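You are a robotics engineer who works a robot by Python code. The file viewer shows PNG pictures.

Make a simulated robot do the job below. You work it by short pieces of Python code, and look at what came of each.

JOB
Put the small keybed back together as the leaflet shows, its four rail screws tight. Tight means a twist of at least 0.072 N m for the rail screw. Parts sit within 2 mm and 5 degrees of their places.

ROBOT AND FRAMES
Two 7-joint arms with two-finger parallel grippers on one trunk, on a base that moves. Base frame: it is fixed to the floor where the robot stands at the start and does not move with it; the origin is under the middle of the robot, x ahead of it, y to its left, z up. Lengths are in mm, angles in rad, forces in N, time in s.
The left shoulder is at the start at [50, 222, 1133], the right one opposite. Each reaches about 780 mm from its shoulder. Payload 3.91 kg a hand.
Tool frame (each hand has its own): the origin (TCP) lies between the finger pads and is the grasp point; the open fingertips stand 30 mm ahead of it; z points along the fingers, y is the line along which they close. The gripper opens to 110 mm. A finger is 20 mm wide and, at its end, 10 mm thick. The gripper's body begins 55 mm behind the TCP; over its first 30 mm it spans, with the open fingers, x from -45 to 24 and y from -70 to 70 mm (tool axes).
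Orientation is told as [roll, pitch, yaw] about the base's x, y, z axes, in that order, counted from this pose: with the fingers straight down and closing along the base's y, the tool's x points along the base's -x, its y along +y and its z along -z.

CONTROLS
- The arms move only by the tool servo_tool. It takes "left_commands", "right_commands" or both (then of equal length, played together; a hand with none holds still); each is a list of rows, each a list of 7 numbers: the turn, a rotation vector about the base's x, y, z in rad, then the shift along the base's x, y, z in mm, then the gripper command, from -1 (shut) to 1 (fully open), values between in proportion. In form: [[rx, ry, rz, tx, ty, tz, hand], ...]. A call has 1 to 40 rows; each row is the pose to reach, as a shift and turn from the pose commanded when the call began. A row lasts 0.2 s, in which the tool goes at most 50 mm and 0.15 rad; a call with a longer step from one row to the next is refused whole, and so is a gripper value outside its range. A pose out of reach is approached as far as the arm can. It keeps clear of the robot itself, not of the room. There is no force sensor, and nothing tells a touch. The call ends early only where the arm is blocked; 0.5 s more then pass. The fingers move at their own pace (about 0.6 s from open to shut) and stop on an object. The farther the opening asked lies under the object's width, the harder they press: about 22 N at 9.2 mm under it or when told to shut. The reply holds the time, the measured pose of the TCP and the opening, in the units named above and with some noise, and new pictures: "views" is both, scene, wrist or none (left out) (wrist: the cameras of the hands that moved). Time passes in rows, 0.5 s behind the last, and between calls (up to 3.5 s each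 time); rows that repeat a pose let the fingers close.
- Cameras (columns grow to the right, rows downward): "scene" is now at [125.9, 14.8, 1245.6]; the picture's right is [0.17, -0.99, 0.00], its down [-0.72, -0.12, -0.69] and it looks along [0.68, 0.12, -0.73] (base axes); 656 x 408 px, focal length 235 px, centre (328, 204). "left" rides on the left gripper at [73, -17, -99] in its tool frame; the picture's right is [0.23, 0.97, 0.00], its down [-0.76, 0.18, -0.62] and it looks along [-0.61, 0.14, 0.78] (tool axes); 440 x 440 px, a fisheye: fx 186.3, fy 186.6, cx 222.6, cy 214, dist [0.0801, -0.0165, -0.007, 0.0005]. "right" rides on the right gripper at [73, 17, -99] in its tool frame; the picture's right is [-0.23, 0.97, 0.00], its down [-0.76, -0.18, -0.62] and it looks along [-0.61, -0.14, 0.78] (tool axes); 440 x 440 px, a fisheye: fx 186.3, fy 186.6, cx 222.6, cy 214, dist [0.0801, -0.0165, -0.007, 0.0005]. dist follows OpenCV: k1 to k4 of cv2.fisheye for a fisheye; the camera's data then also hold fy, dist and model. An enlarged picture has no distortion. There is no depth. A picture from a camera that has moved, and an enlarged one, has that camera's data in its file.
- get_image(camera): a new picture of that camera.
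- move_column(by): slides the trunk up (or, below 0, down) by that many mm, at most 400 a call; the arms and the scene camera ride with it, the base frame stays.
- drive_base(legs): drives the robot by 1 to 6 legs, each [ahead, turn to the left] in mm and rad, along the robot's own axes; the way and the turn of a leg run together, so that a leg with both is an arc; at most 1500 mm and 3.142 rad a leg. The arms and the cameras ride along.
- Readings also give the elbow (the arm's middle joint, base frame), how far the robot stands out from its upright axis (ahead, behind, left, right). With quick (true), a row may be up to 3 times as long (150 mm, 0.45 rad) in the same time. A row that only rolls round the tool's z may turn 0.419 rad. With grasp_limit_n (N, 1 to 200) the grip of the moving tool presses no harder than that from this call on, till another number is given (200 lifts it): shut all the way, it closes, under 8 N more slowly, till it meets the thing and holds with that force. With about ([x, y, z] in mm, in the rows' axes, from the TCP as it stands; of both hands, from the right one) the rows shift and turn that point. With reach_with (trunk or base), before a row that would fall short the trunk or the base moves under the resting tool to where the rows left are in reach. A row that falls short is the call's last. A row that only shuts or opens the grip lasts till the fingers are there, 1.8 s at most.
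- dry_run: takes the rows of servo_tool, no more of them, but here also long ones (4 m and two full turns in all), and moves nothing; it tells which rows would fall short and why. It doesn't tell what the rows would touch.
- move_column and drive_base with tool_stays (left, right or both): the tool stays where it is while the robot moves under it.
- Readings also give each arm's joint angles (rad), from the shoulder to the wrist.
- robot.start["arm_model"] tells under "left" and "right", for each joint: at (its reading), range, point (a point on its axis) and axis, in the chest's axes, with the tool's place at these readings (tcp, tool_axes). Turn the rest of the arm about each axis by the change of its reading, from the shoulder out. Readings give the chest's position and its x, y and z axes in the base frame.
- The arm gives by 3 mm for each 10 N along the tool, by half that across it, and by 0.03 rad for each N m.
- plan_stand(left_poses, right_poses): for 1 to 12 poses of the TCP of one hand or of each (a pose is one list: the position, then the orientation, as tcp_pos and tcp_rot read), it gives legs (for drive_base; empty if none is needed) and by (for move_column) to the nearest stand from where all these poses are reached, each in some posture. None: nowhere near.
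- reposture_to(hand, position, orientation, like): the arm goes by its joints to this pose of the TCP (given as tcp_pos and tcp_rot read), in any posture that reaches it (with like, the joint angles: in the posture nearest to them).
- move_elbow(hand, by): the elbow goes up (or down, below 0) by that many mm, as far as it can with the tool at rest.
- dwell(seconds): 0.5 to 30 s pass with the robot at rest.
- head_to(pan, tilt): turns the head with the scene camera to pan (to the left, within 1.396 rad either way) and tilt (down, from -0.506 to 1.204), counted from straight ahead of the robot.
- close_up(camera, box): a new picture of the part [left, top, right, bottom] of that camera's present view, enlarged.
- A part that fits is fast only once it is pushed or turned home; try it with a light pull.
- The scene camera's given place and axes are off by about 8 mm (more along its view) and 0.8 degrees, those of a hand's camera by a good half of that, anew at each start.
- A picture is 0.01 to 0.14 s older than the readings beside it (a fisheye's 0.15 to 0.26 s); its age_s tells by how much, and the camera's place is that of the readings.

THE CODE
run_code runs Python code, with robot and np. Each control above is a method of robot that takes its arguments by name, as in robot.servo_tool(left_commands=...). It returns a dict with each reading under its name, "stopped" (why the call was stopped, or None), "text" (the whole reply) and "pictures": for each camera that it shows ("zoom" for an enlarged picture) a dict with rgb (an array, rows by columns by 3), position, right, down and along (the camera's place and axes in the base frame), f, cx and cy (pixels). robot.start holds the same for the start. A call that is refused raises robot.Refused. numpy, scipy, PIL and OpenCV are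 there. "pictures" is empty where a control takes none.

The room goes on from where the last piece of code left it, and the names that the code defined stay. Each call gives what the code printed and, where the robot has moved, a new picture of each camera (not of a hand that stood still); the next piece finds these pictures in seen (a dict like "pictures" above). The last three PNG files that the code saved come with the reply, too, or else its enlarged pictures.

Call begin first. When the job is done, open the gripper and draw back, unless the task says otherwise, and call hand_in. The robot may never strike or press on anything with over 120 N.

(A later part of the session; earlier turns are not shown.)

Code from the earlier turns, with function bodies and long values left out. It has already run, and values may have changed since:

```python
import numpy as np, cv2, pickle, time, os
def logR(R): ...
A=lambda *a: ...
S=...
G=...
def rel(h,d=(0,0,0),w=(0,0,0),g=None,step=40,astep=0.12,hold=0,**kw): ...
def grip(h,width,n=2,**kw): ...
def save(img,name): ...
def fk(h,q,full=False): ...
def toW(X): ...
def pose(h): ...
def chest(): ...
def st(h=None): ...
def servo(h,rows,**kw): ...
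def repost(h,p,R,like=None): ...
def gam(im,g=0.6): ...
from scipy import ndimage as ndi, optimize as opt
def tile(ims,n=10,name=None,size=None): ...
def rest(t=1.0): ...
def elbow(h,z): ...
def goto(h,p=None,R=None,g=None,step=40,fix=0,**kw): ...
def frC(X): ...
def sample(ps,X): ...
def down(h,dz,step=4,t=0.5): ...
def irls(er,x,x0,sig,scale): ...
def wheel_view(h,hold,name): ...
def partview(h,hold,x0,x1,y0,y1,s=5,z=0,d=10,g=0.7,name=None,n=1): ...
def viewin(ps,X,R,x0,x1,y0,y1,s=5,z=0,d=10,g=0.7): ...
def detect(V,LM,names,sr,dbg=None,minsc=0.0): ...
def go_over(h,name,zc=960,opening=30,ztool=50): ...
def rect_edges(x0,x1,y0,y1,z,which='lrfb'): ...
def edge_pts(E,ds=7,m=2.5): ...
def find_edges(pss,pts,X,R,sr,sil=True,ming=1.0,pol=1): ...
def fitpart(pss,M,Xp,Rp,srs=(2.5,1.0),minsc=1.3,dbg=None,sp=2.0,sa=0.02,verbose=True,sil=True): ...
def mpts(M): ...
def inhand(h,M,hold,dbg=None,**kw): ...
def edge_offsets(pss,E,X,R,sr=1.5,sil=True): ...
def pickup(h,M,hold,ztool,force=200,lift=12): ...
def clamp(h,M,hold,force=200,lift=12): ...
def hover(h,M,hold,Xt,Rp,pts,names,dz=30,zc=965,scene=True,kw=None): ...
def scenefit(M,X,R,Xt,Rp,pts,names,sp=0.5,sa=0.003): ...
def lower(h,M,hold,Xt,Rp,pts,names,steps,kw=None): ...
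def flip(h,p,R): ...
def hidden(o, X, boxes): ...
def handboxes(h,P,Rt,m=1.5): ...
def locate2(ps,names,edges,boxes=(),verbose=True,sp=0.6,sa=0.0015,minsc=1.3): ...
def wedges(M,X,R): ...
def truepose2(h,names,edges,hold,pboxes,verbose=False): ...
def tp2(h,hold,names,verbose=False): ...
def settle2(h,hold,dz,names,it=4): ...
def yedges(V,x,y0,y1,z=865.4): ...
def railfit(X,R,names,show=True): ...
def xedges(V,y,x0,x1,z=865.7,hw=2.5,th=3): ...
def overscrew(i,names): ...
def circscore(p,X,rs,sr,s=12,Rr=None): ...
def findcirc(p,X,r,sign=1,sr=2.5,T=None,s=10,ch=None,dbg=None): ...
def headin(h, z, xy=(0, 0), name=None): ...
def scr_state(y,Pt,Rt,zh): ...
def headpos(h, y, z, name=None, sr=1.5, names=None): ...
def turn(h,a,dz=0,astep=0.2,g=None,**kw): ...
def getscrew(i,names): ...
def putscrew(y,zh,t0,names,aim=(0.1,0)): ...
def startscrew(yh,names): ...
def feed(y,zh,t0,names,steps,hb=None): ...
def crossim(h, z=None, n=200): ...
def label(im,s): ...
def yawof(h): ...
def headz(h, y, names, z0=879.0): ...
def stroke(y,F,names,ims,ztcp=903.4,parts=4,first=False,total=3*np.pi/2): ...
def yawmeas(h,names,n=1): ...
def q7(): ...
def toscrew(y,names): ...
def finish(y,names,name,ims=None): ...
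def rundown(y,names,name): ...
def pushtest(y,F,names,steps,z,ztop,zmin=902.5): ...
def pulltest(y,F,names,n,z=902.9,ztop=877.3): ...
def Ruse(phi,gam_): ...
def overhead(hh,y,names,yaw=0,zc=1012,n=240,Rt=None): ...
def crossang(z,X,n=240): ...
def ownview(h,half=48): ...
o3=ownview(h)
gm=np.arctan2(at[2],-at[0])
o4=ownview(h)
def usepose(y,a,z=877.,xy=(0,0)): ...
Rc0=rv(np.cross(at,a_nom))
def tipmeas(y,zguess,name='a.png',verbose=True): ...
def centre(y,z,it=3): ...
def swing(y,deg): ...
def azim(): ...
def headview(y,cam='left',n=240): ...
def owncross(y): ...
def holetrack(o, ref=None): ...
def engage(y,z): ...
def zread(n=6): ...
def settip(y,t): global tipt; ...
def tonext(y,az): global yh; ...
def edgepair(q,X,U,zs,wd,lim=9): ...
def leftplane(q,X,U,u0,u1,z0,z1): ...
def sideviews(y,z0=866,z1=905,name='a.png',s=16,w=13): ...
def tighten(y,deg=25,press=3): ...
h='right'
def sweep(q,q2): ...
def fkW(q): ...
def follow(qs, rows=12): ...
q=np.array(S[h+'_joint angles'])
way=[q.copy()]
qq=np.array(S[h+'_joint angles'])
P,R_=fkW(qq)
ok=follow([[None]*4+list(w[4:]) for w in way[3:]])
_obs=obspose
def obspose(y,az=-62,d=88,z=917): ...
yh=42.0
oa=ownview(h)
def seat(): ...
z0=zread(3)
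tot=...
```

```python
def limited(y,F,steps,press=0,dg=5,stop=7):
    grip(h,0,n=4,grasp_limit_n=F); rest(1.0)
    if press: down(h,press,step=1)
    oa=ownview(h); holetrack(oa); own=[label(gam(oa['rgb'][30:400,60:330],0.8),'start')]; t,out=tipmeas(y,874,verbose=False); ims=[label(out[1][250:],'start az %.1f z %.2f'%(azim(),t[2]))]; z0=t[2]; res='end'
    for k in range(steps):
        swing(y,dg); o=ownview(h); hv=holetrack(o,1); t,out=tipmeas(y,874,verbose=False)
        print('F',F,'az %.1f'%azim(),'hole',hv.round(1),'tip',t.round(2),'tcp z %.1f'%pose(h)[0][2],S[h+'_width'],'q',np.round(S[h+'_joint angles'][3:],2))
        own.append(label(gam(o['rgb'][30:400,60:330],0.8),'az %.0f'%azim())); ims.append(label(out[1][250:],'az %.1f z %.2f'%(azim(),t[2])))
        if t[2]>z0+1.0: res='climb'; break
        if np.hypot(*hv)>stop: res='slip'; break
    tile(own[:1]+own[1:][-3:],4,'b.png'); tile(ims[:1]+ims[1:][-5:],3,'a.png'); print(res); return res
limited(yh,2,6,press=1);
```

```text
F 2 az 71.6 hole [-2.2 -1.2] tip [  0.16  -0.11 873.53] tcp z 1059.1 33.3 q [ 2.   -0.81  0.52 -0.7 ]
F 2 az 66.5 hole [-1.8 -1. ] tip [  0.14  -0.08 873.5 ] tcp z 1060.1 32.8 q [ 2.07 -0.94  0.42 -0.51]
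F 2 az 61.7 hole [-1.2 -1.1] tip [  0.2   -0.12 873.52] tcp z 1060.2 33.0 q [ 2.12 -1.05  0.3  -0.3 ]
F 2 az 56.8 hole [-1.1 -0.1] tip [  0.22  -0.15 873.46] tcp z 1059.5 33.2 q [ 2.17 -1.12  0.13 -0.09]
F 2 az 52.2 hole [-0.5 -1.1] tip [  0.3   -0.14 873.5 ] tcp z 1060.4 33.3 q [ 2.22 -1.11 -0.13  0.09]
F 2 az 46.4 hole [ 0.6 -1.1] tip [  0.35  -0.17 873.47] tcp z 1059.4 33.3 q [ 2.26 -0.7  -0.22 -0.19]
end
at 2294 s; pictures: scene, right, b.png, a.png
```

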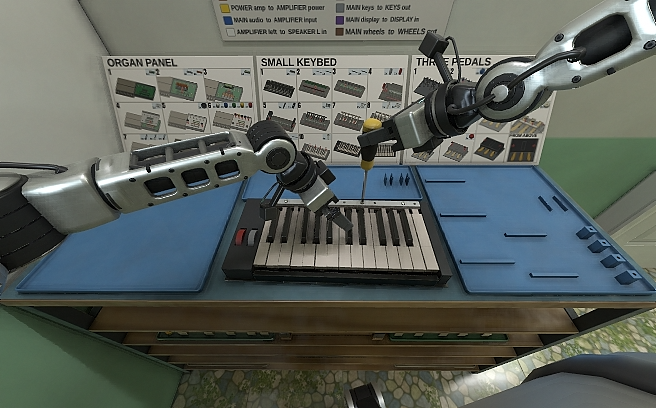

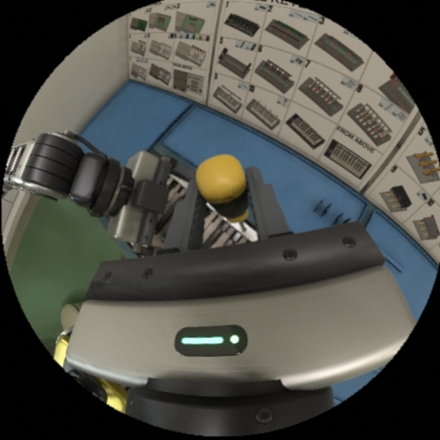

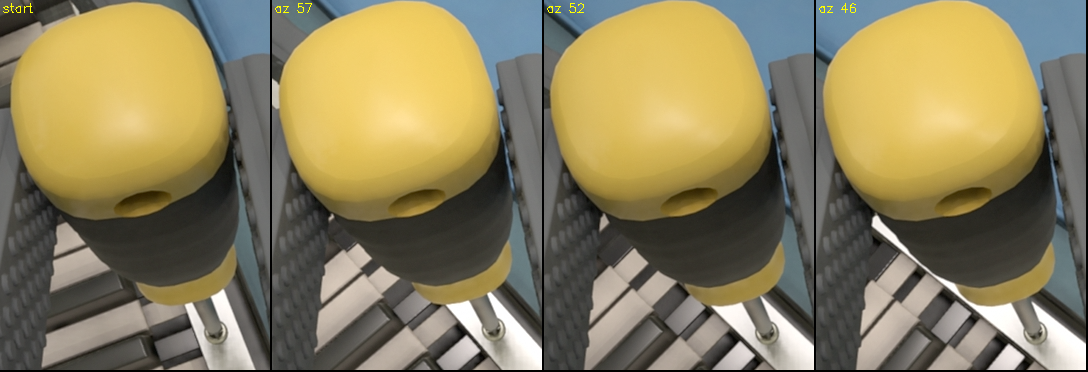

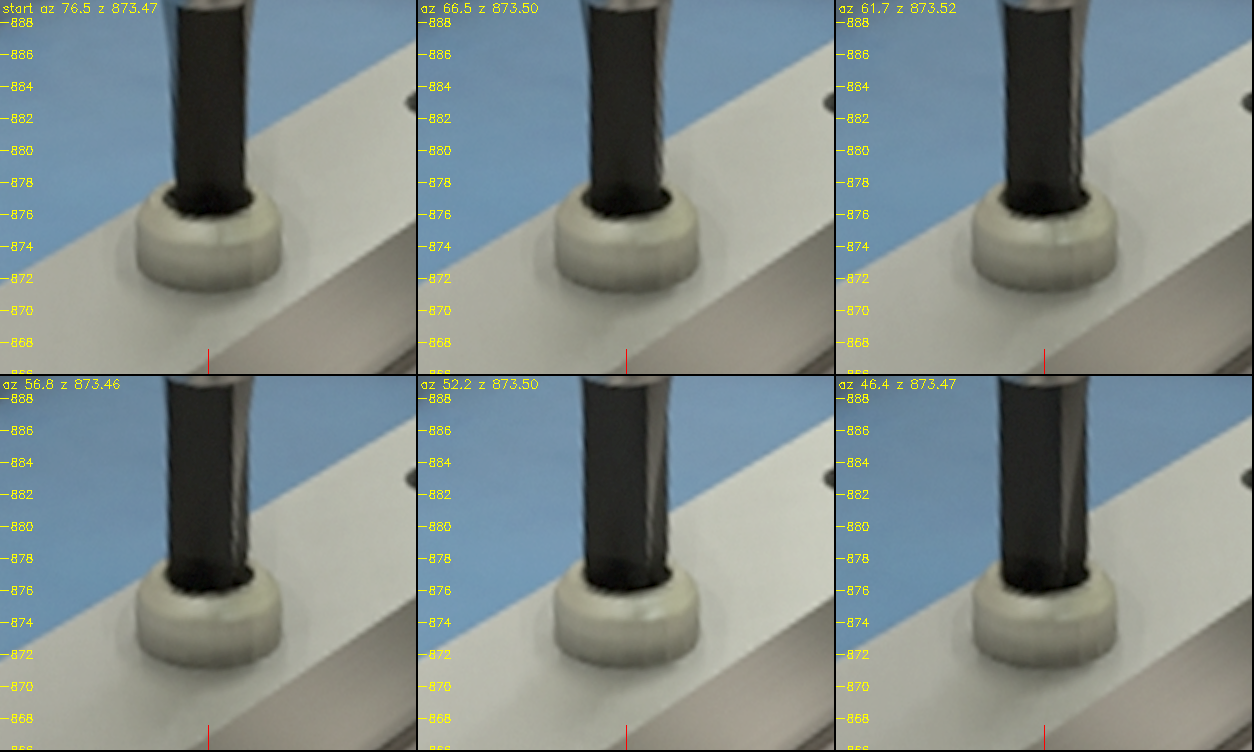

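```python
st(h); limited(yh,2,3); st(h)
```

```text
right [ 492.1  -80.8 1059.4] [ 0.006  0.946 -2.324] w 33.3 q [-0.36  2.56  0.06  2.26 -0.7  -0.22 -0.19] elb [ 243. -338. 1376.]
F 2 az 41.4 hole [1.4 0.2] tip [  0.2   -0.22 873.49] tcp z 1060.3 33.3 q [ 2.3  -0.27 -0.28 -0.55]
F 2 az 36.6 hole [ 1.9 -1. ] tip [  0.3   -0.14 873.5 ] tcp z 1059.6 33.7 q [ 2.33  0.06 -0.36 -0.8 ]
F 2 az 31.5 hole [1.1 0.9] tip [  0.26  -0.26 873.52] tcp z 1060.4 33.8 q [ 2.36  0.3  -0.45 -0.95]
end
right [ 489.7  -78.  1060.4] [ 0.006  0.942 -2.584] w 33.8 q [-0.39  2.56  0.21  2.36  0.3  -0.45 -0.95] elb [ 250. -330. 1376.]
at 2300 s; pictures: scene, right, b.png, a.png
```

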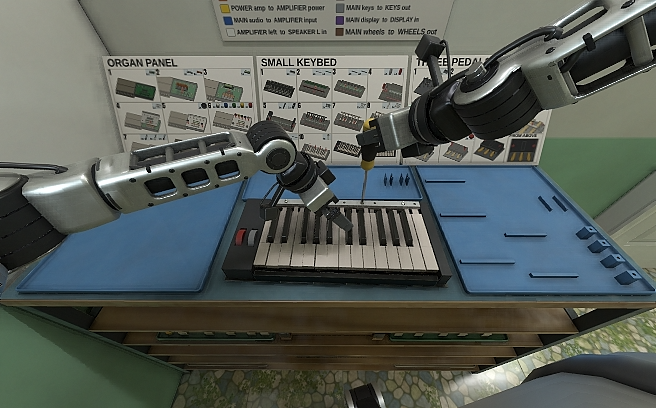

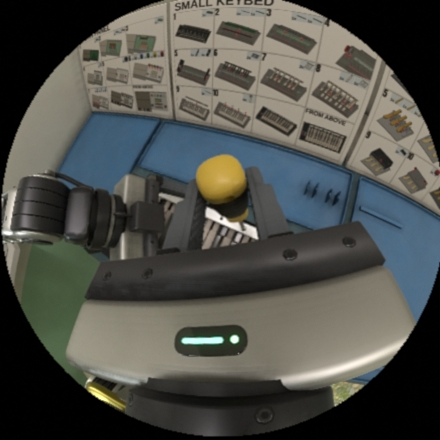

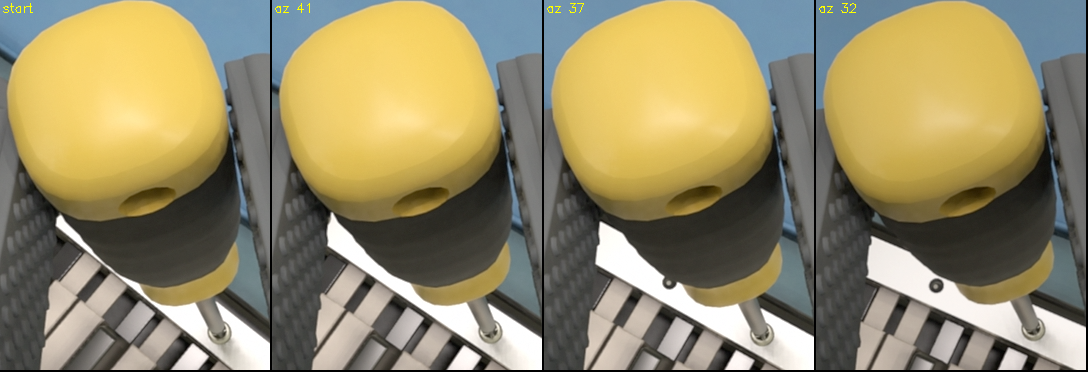

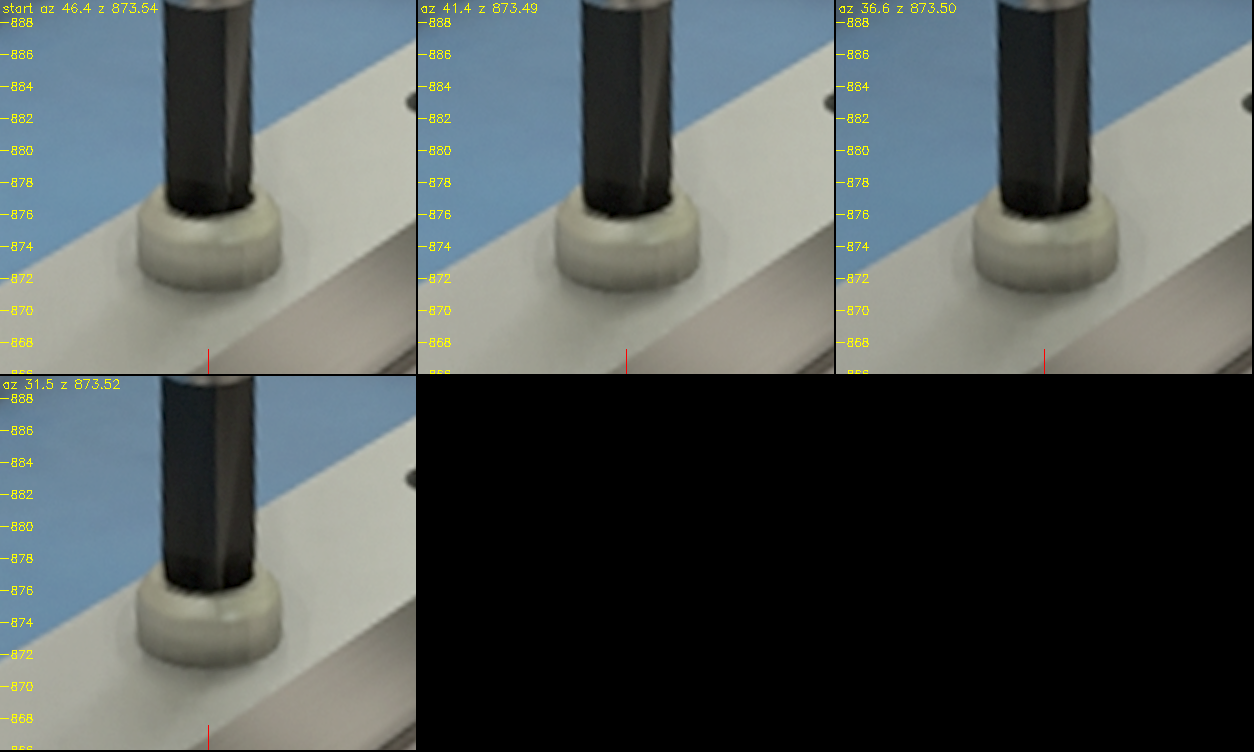

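```python
src='''
def liftout(y):
    grip(h,0,n=2,grasp_limit_n=12); rel(h,[0,0,2],step=1); rel(h,[0,0,5],step=1); grip(h,0,n=2,grasp_limit_n=200); rel(h,[0,0,24],step=4); rest(0.8)
    c,im=owncross(y); save(im,'b.png'); print('cross',c,'az %.1f'%azim(),'width',S[h+'_width'],'hole',holetrack(ownview(h),1).round(1)); return c
def airswing(y,az,z=905):
    a0=azim(); n=int(np.ceil(abs(az-a0)/23))
    for a in np.linspace(a0,az,n+1)[1:]:
        P,R_=usepose(y,a,z); r=goto(h,P,R_,step=12,astep=0.05)
        print(round(a),np.round(S[h+'_joint angles'],2),toW(S[h+'_elbow']).round())
        if r.get('stopped') or abs(azim()-a)>3: return False
    return True
'''
open('/workdir/lib44.py','w').write(src); exec(src)
c=liftout(yh); t,out=tipmeas(yh,903); settip(yh,t); ok=airswing(yh,77)
```

```text
cross 41 az 31.5 width 32.6 hole [3.  0.1]
tip off (W) [0.46 0.21] z 904.63
tip in tool [-141.71    0.08  124.06]
54 [-0.28  2.42  0.1   2.19  0.7   0.09 -1.73] [ 228. -376. 1365.]
77 [-0.41  2.4   0.14  1.92  0.34  0.59 -1.66] [ 257. -374. 1345.]
at 2312 s; pictures: scene, right, b.png, a.png
```

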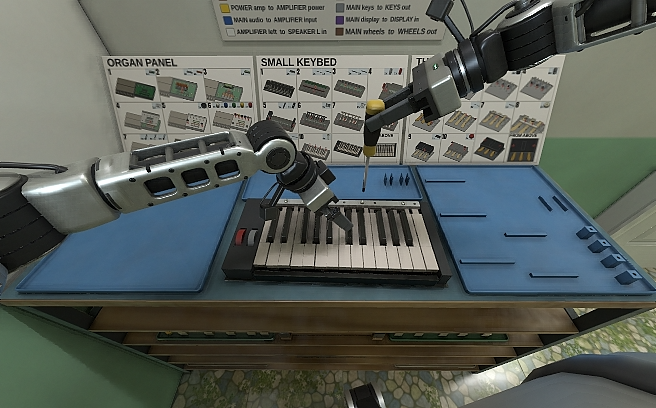

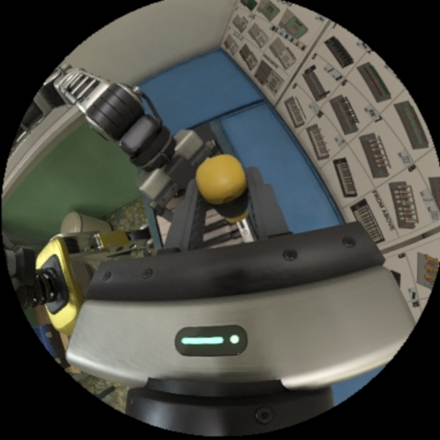

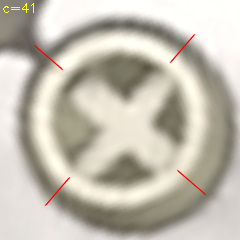

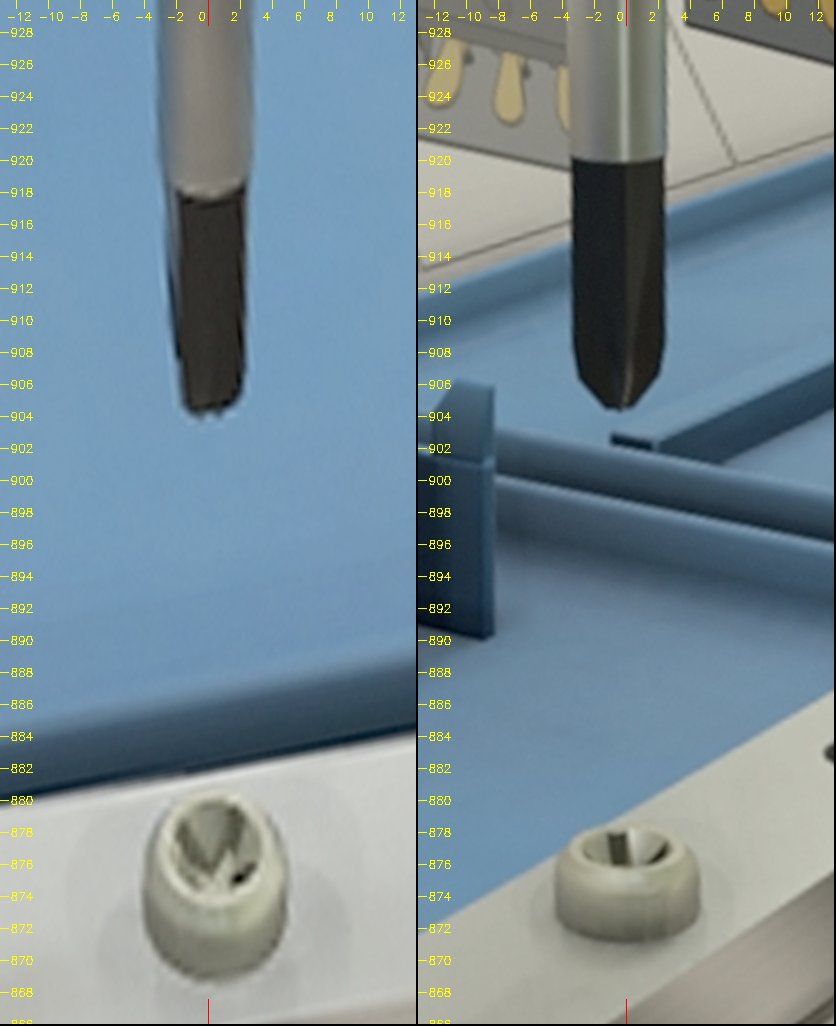

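```python
ok=airswing(yh,122); assert ok
P,R_=usepose(yh,122,890); goto(h,P,R_,step=5); rest(0.8); t=engage(yh,890)
limited(yh,2,6,press=0,stop=14); st(h)
```

```text
100 [-0.67  2.37  0.35  1.61  0.16  1.02 -1.74] [ 298. -365. 1311.]
122 [-0.92  2.48  0.55  1.27  0.07  1.45 -1.89] [ 343. -324. 1287.]
tip off (W) [ 0.8  -0.27] z 890.12
tip off (W) [-0.04 -0.3 ] z 890.00
tip off (W) [ 0.14 -0.72] z 879.55
tip off (W) [0.14 0.38] z 879.44
tip off (W) [0.3 0.5] z 877.68
tip off (W) [0.4  0.53] z 875.62
tip off (W) [0.44 0.47] z 875.48
F 2 az 117.1 hole [-0. -1.] tip [  0.24  -0.23 874.53] tcp z 1061.2 33.6 q [ 1.36  0.06  1.31 -1.9 ]
F 2 az 112.1 hole [-0.6  0.1] tip [  0.11  -0.13 874.74] tcp z 1061.7 33.6 q [ 1.44  0.06  1.22 -1.84]
F 2 az 107.2 hole [-1.2 -0.2] tip [  0.07  -0.24 874.66] tcp z 1061.2 33.6 q [ 1.52  0.06  1.12 -1.8 ]
F 2 az 102.1 hole [-0.5  0.1] tip [  0.18  -0.32 874.57] tcp z 1062.8 33.6 q [ 1.59  0.07  1.02 -1.75]
F 2 az 96.6 hole [ 0.3 -0.8] tip [  0.22  -0.2  874.54] tcp z 1062.3 33.6 q [ 1.66  0.07  0.92 -1.7 ]
F 2 az 92.0 hole [ 0.3 -0.8] tip [  0.12  -0.18 874.57] tcp z 1061.6 33.6 q [ 1.74  0.07  0.81 -1.66]
end
right [ 504.1  -85.4 1061.6] [ 0.009  0.943 -1.525] w 33.6 q [-0.68  2.28  0.37  1.74  0.07  0.81 -1.66] elb [ 288. -386. 1298.]
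at 2337 s; pictures: scene, right, b.png, a.png
```

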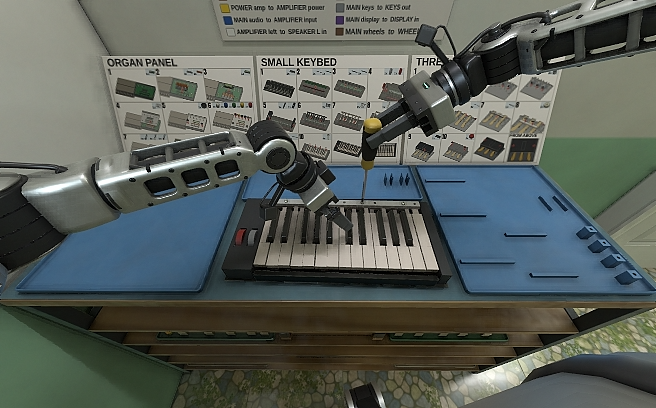

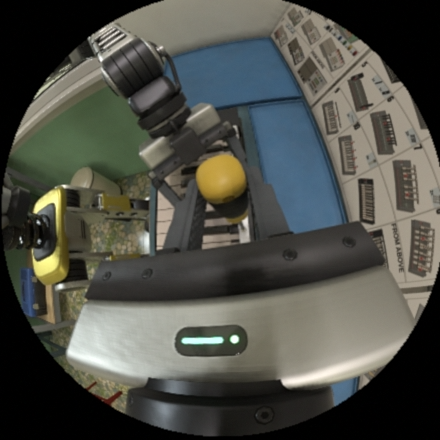

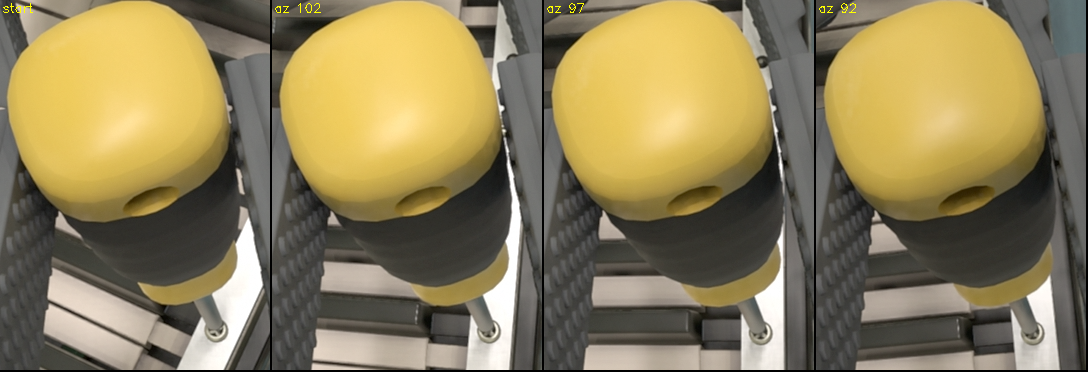

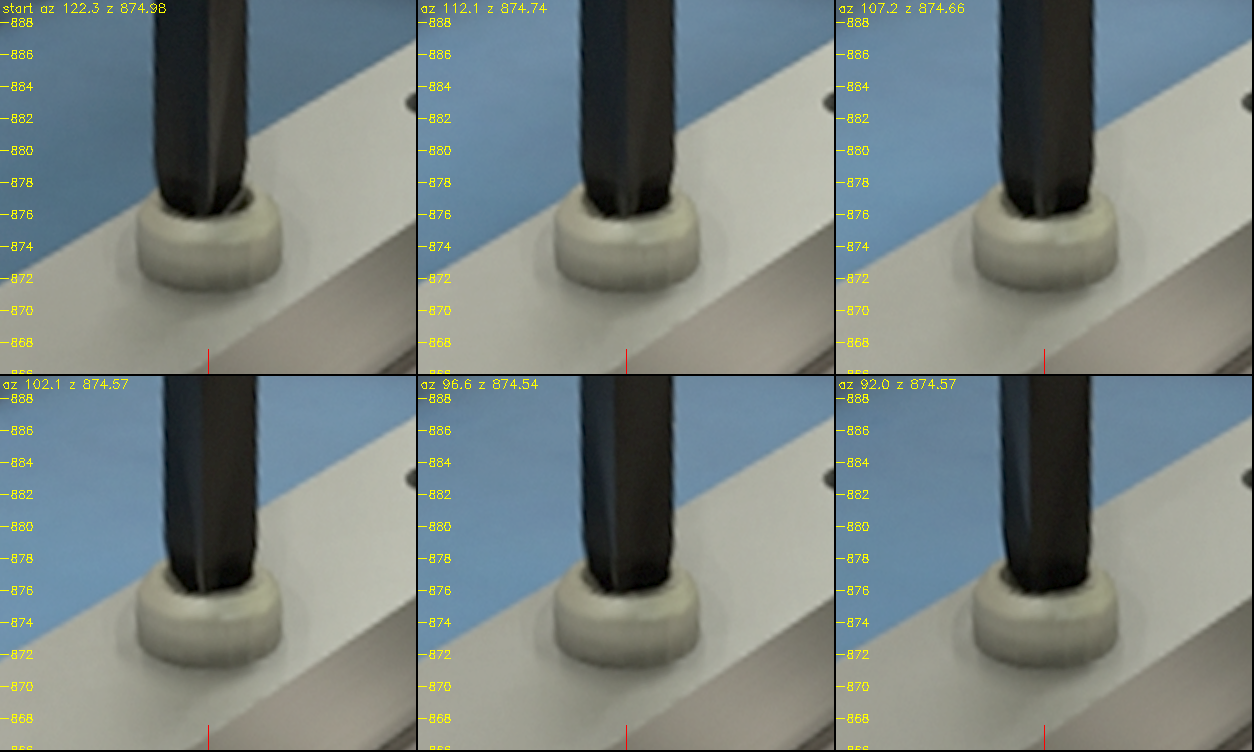

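```python
c=liftout(yh); t,out=tipmeas(yh,903)
```

```text
cross 41 az 92.0 width 32.8 hole [ 0.3 -0.8]
tip off (W) [ 0.38 -0.03] z 906.53
at 2342 s; pictures: scene, right, b.png, a.png
```

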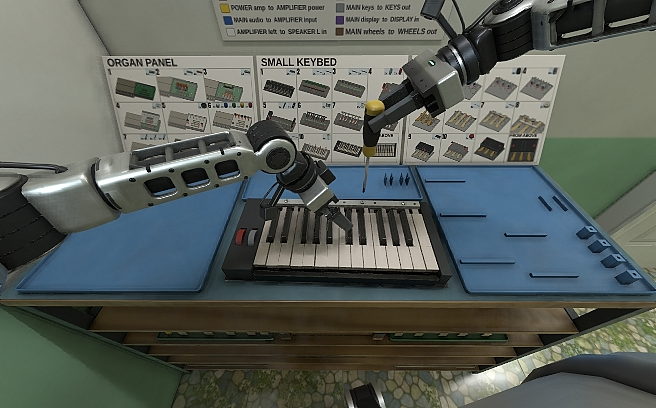

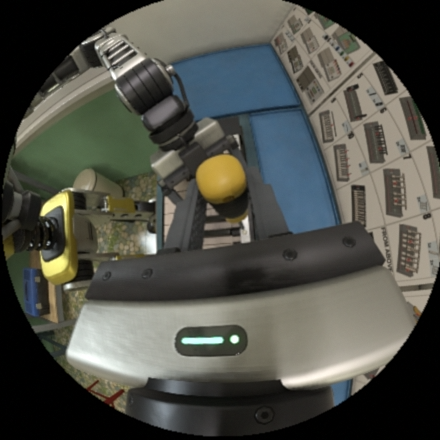

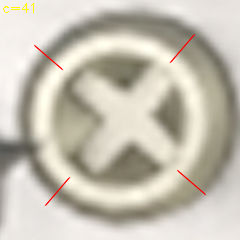

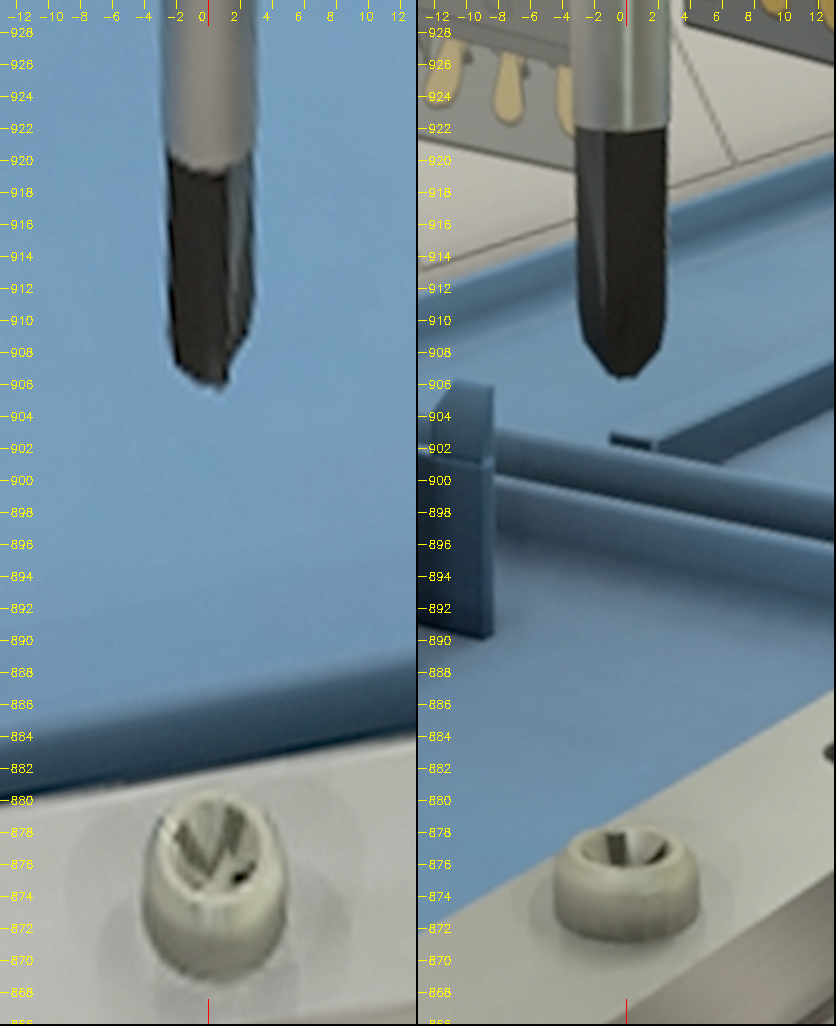

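```python
src='''
def engage(y,z,zok=873.8):
    t=centre(y,z,it=2); down(h,t[2]-880.3,step=2,t=0.8); t=centre(y,880,it=2); z=t[2]; stuck=0
    for k in range(10):
        dz=2 if z>876.2 else 1; down(h,dz,step=1,t=0.6); t,out=tipmeas(y,max(z-dz,874))
        stuck=stuck+1 if z-t[2]<0.35 else 0; z=t[2]
        if z<zok or stuck>=2: break
    return t
'''
open('/workdir/lib45.py','w').write(src); exec(src)
ok=airswing(yh,121); assert ok
P,R_=usepose(yh,121,890); goto(h,P,R_,step=5); rest(0.8); t=engage(yh,890)
assert t[2]<873.9
limited(yh,2,6,press=1,stop=14); st(h)
```

```text
106 [-0.77  2.35  0.48  1.51  0.06  1.16 -1.73] [ 313. -362. 1294.]
121 [-0.92  2.46  0.57  1.28  0.04  1.44 -1.86] [ 338. -332. 1283.]
tip off (W) [ 0.73 -1.53] z 889.78
tip off (W) [-0.22 -0.49] z 889.83
tip off (W) [-0.22 -0.39] z 879.93
tip off (W) [-0.16  0.11] z 877.74
tip off (W) [-0.13  0.15] z 875.82
tip off (W) [ 0.15 -0.01] z 874.63
tip off (W) [ 0.1  -0.15] z 874.23
tip off (W) [ 0.07 -0.19] z 874.18
tip off (W) [ 0.09 -0.22] z 874.11
Traceback (most recent call last):
  File "code223", line 13, in <module>
    assert t[2]<873.9
           ^^^^^^^^^^
AssertionError
at 2357 s; pictures: scene, right, a.png
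```

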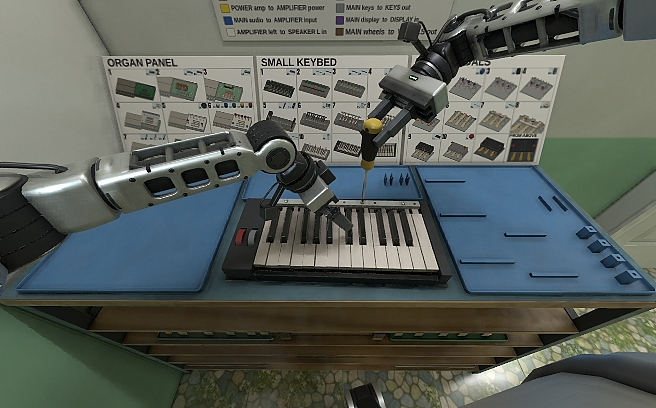

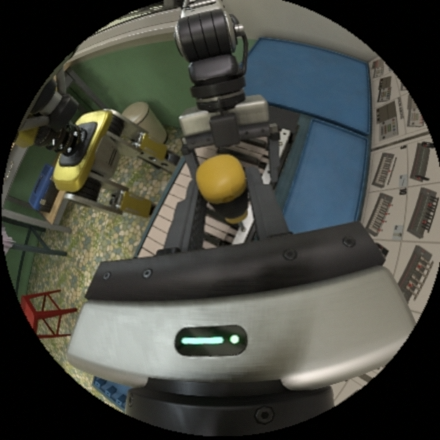

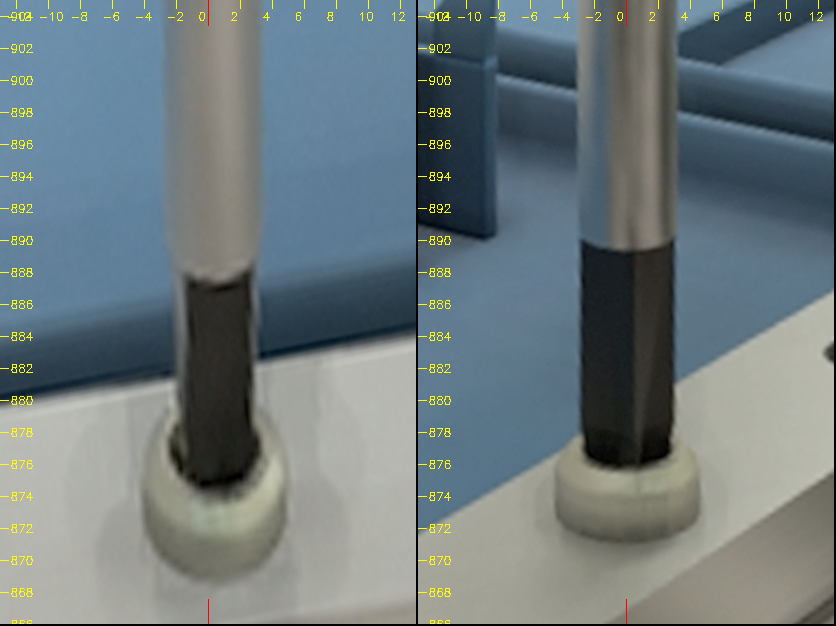

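```python
swing(yh,2); t,out=tipmeas(yh,874); rel(h,[0,0,1],step=1)
limited(yh,2,5,press=0,stop=14); st(h)
```

```text
tip off (W) [ 0.1  -0.25] z 874.05
F 2 az 114.0 hole [ 1.8 -2. ] tip [  0.21  -0.27 873.62] tcp z 1060.2 33.9 q [ 1.41  0.07  1.25 -1.87]
F 2 az 108.9 hole [ 3.8 -2.1] tip [  0.17  -0.21 873.7 ] tcp z 1060.4 34.2 q [ 1.49  0.07  1.15 -1.82]
F 2 az 103.7 hole [ 5.1 -2. ] tip [  0.1   -0.2  873.67] tcp z 1059.7 34.0 q [ 1.57  0.07  1.05 -1.78]
F 2 az 99.2 hole [-22.5   9.2] tip [  0.13  -0.21 873.56] tcp z 1059.6 34.0 q [ 1.64  0.08  0.96 -1.73]
slip
right [ 504.8  -84.3 1059.6] [-0.001  0.949 -1.412] w 34.0 q [-0.76  2.31  0.42  1.64  0.08  0.96 -1.73] elb [ 307. -375. 1289.]
at 2367 s; pictures: scene, right, b.png, a.png
```

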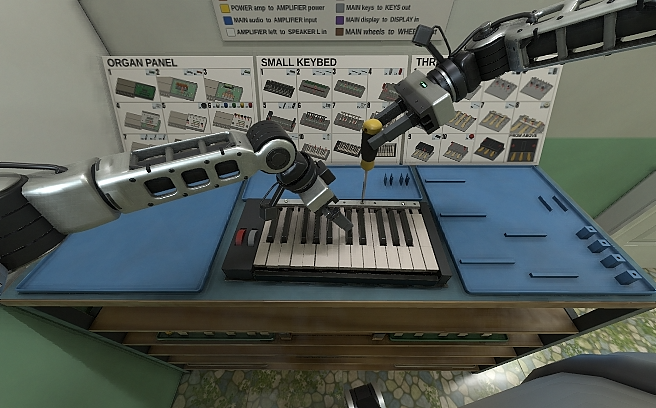

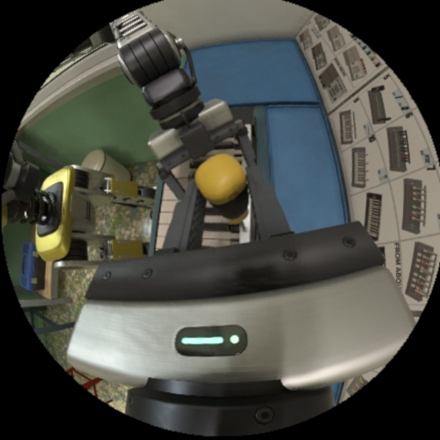

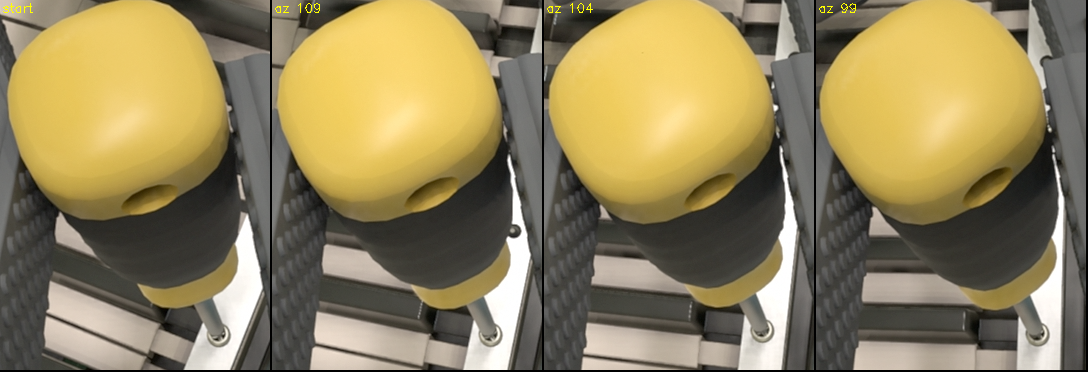

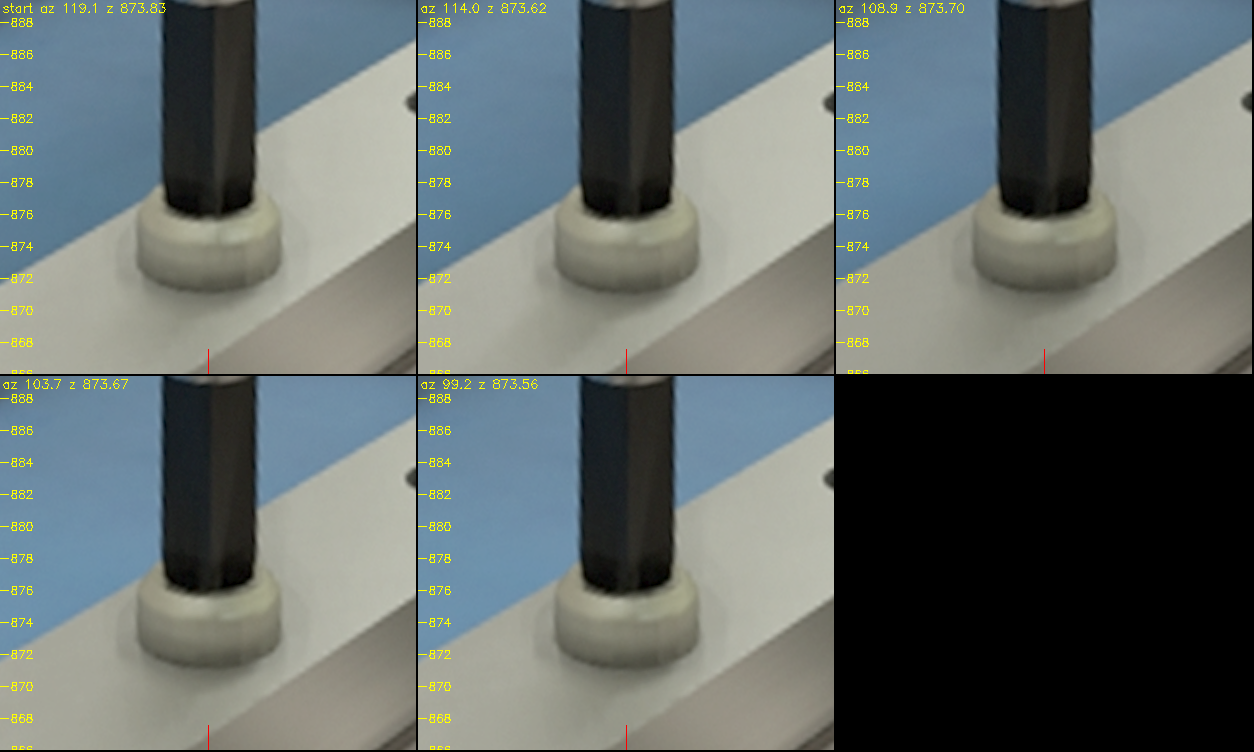

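```python
src='''
def holeang(o):
    # roll of the handle in the grip: the hanging hole is the dark patch within the yellow
    im=o['rgb'].astype(float); yel=((im[...,0]-im[...,2])>0.38*im[...,0])&(im[...,0]>25); sub=np.zeros_like(yel); sub[15:262,55:310]=yel[15:262,55:310]
    lb,n=ndi.label(ndi.binary_opening(sub,iterations=2)); m=lb==(1+np.argmax(ndi.sum(sub,lb,range(1,n+1)))); m=ndi.binary_fill_holes(m)
    R_=np.log(im[...,0]+8); w=m.astype(float); bg=cv2.GaussianBlur(R_*w,(0,0),16)/np.maximum(cv2.GaussianBlur(w,(0,0),16),1e-3); d=cv2.GaussianBlur(np.where(ndi.binary_erosion(m,iterations=4),bg-R_,0),(0,0),6)
    d[:170]=0; i,j=np.unravel_index(d.argmax(),d.shape); k=(d>0.55*d.max()); lb,n=ndi.label(k); cy,cx=ndi.center_of_mass(d*(lb==lb[i,j]))
    return A(cx,cy)
def limited(y,F,steps,press=0,dg=5,stop=2.2):
    grip(h,0,n=4,grasp_limit_n=F); rest(1.0)
    if press: down(h,press,step=1)
    oa=ownview(h); hp=holeang(oa); own=[label(gam(oa['rgb'][30:400,60:330],0.8),'start')]; t,out=tipmeas(y,874,verbose=False); ims=[label(out[1][250:],'start az %.1f z %.2f'%(azim(),t[2]))]; z0=t[2]; res='end'; h0=hp.copy(); cnt=0
    for k in range(steps):
        swing(y,dg); o=ownview(h); hv=holeang(o); t,out=tipmeas(y,874,verbose=False); dv=(hv-hp)@A(0.87,-0.5); hp=hv
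        print('F',F,'az %.1f'%azim(),'hole',hv.round(1),'step %.1f'%dv,'tip',t.round(2),'tcp z %.1f'%pose(h)[0][2],S[h+'_width'],'q',np.round(S[h+'_joint angles'][3:],2))
        im=gam(o['rgb'],0.8).copy(); cv2.circle(im,(int(hv[0]),int(hv[1])),3,(255,0,0),1)
        own.append(label(im[30:400,60:330],'az %.0f'%azim())); ims.append(label(out[1][250:],'az %.1f z %.2f'%(azim(),t[2])))
        if t[2]>max(z0+0.7,874.3): res='climb'; break
        if (hv-h0)@A(0.87,-0.5)>stop*4: res='slip'; break
    tile(own[:1]+own[1:][-3:],4,'b.png'); tile(ims[:1]+ims[1:][-5:],3,'a.png'); print(res); return res
'''
open('/workdir/lib46.py','w').write(src); exec(src)
print('at pick-up',holeang(o3),holeang(o4),'now',holeang(ownview(h)))
limited(yh,3,8,press=1); st(h)
```

```text
at pick-up [212.274 244.554] [214.095 239.994] now [230.76  209.224]
F 3 az 93.9 hole [234.9 199.9] step 7.2 tip [  0.1   -0.15 873.53] tcp z 1058.8 33.9 q [ 1.71  0.08  0.85 -1.69]
F 3 az 88.9 hole [241.8 193.4] step 9.3 tip [  0.2   -0.12 873.52] tcp z 1059.5 33.1 q [ 1.78  0.08  0.74 -1.64]
slip
right [ 502.1  -84.7 1059.5] [ 0.006  0.947 -1.583] w 33.1 q [-0.66  2.26  0.35  1.78  0.08  0.74 -1.64] elb [ 286. -392. 1294.]
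at 2373 s; pictures: scene, right, b.png, a.png
```

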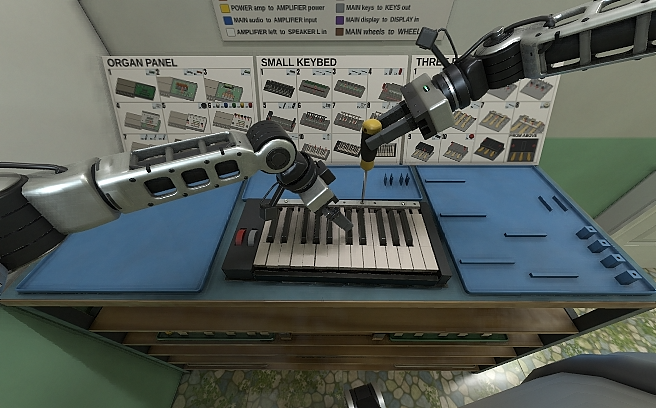

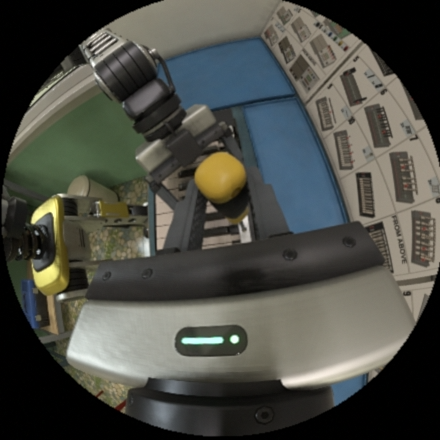

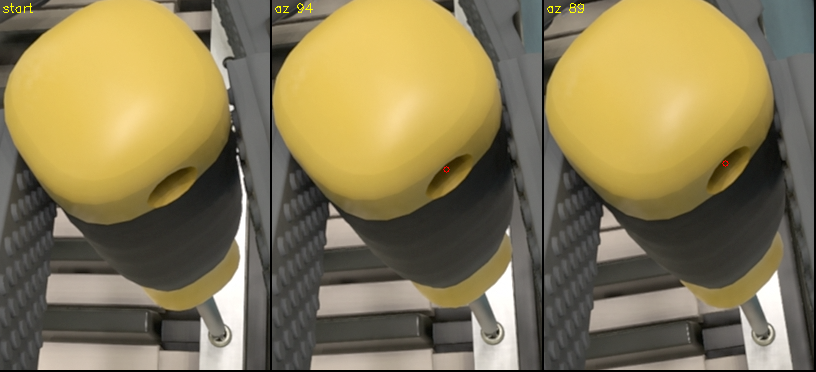

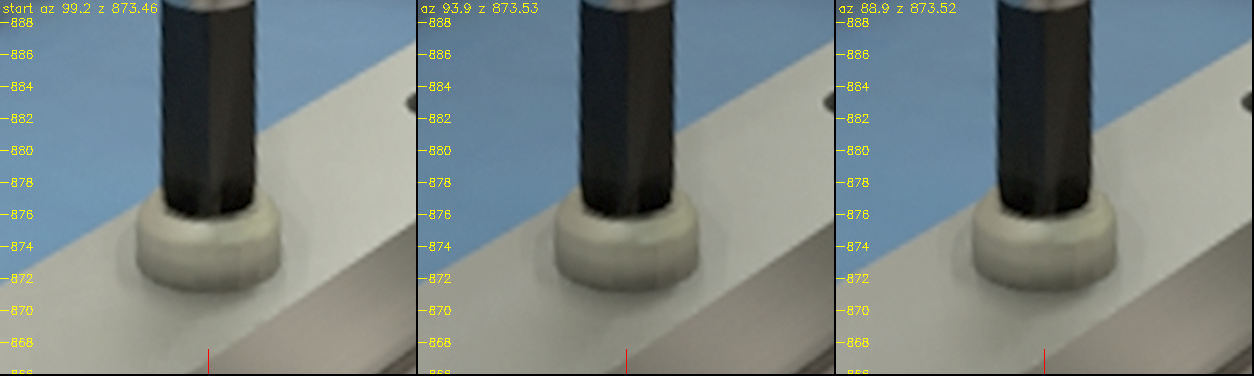

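```python
src=src.replace("dv=(hv-hp)@A(0.87,-0.5)","dv=(hv-hp)@tang(hp)").replace("(hv-h0)@A(0.87,-0.5)","(hv-h0)@tang(h0)")+'''
def tang(p):
    v=p-A(178,128); v/=np.linalg.norm(v); return A(v[1],-v[0])
'''
open('/workdir/lib46.py','w').write(src); exec(src)
limited(yh,3,10,press=0); st(h)
```

```text
F 3 az 83.8 hole [245.1 186.9] step 6.9 tip [  0.2   -0.12 873.52] tcp z 1059.1 33.6 q [ 1.85  0.08  0.64 -1.59]
F 3 az 79.0 hole [248.8 184.8] step 4.1 tip [  0.2   -0.22 873.49] tcp z 1059.0 33.4 q [ 1.92  0.09  0.54 -1.55]
slip
right [ 499.1  -85.4 1059. ] [ 0.007  0.946 -1.755] w 33.4 q [-0.56  2.25  0.27  1.92  0.09  0.54 -1.55] elb [ 271. -397. 1300.]
at 2378 s; pictures: scene, right, b.png, a.png
```

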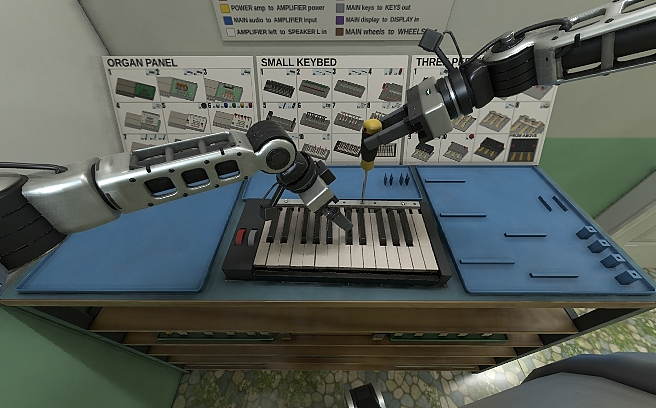

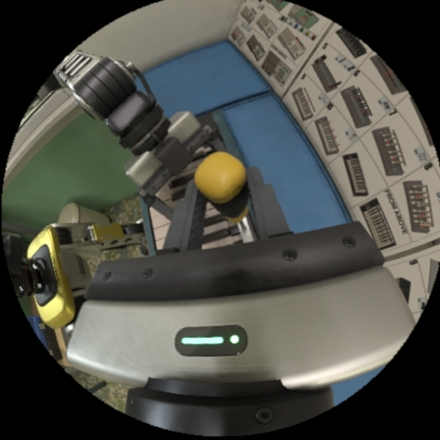

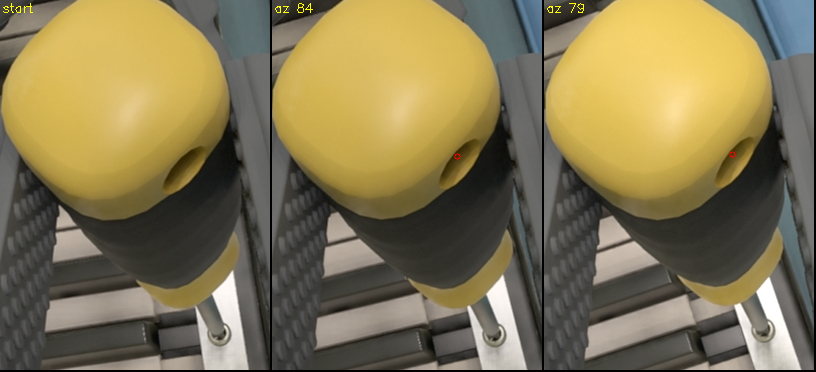

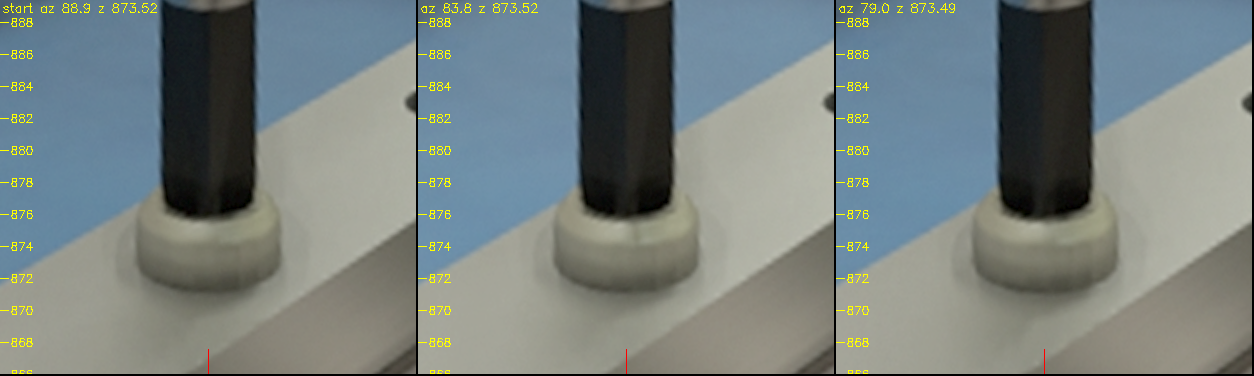

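```python
src2='''
def bladeprof(y):
    out,pics=sideviews(y,866,905,None); q=pics[1]; X=frC(A(0,y,0)); U=S['Uleft']; uc=edgepair(q,X,U,np.linspace(893,900,15),6.1)
    u=np.arange(-2.4,2.4,0.03); pr=np.log(sample(q,X+(uc+u)[None,:,None]*U+np.linspace(882,886,25)[:,None,None]*A(0,0,1)).astype(float)+6).mean(0)
    g=np.abs(ndi.gaussian_filter1d(pr[:,0],4,order=1))+np.abs(ndi.gaussian_filter1d(pr[:,2],4,order=1)); i=np.argmax(g)
    return np.degrees(np.arcsin(u[i]/2.8)),out[1][250:]
'''
open('/workdir/lib47.py','w').write(src2); exec(src2)
b,im=bladeprof(yh); print('blade %.1f'%b); ims=[label(im,'start')]; hp=holeang(ownview(h))
for F in (4,4,5,5):
    grip(h,0,n=4,grasp_limit_n=F); rest(0.8); swing(yh,4); b,im=bladeprof(yh); hv=holeang(ownview(h)); print('F',F,'az %.1f'%azim(),'blade %.1f'%b,'hole step %.1f'%((hv-hp)@tang(hp)),hv.round(1),S[h+'_width'],np.round(S[h+'_joint angles'][3:],2)); hp=hv; ims.append(label(im,'F%d'%F))
tile(ims,3,'a.png'); save(gam(ownview(h)['rgb'],0.8),'b.png')
```

```text
blade -1.8
F 4 az 74.7 blade -3.7 hole step 3.8 [252.3 182.6] 33.6 [ 1.97  0.1   0.45 -1.51]
F 4 az 70.7 blade -6.2 hole step 3.8 [255.1 180.1] 33.9 [ 2.02  0.11  0.36 -1.47]
F 5 az 67.0 blade -6.2 hole step 1.9 [256.2 178.4] 33.8 [ 2.06  0.13  0.28 -1.44]
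F 5 az 63.1 blade -7.4 hole step 2.1 [257.8 177. ] 33.9 [ 2.11  0.15  0.19 -1.4 ]
at 2391 s; pictures: scene, right, a.png, b.png
```

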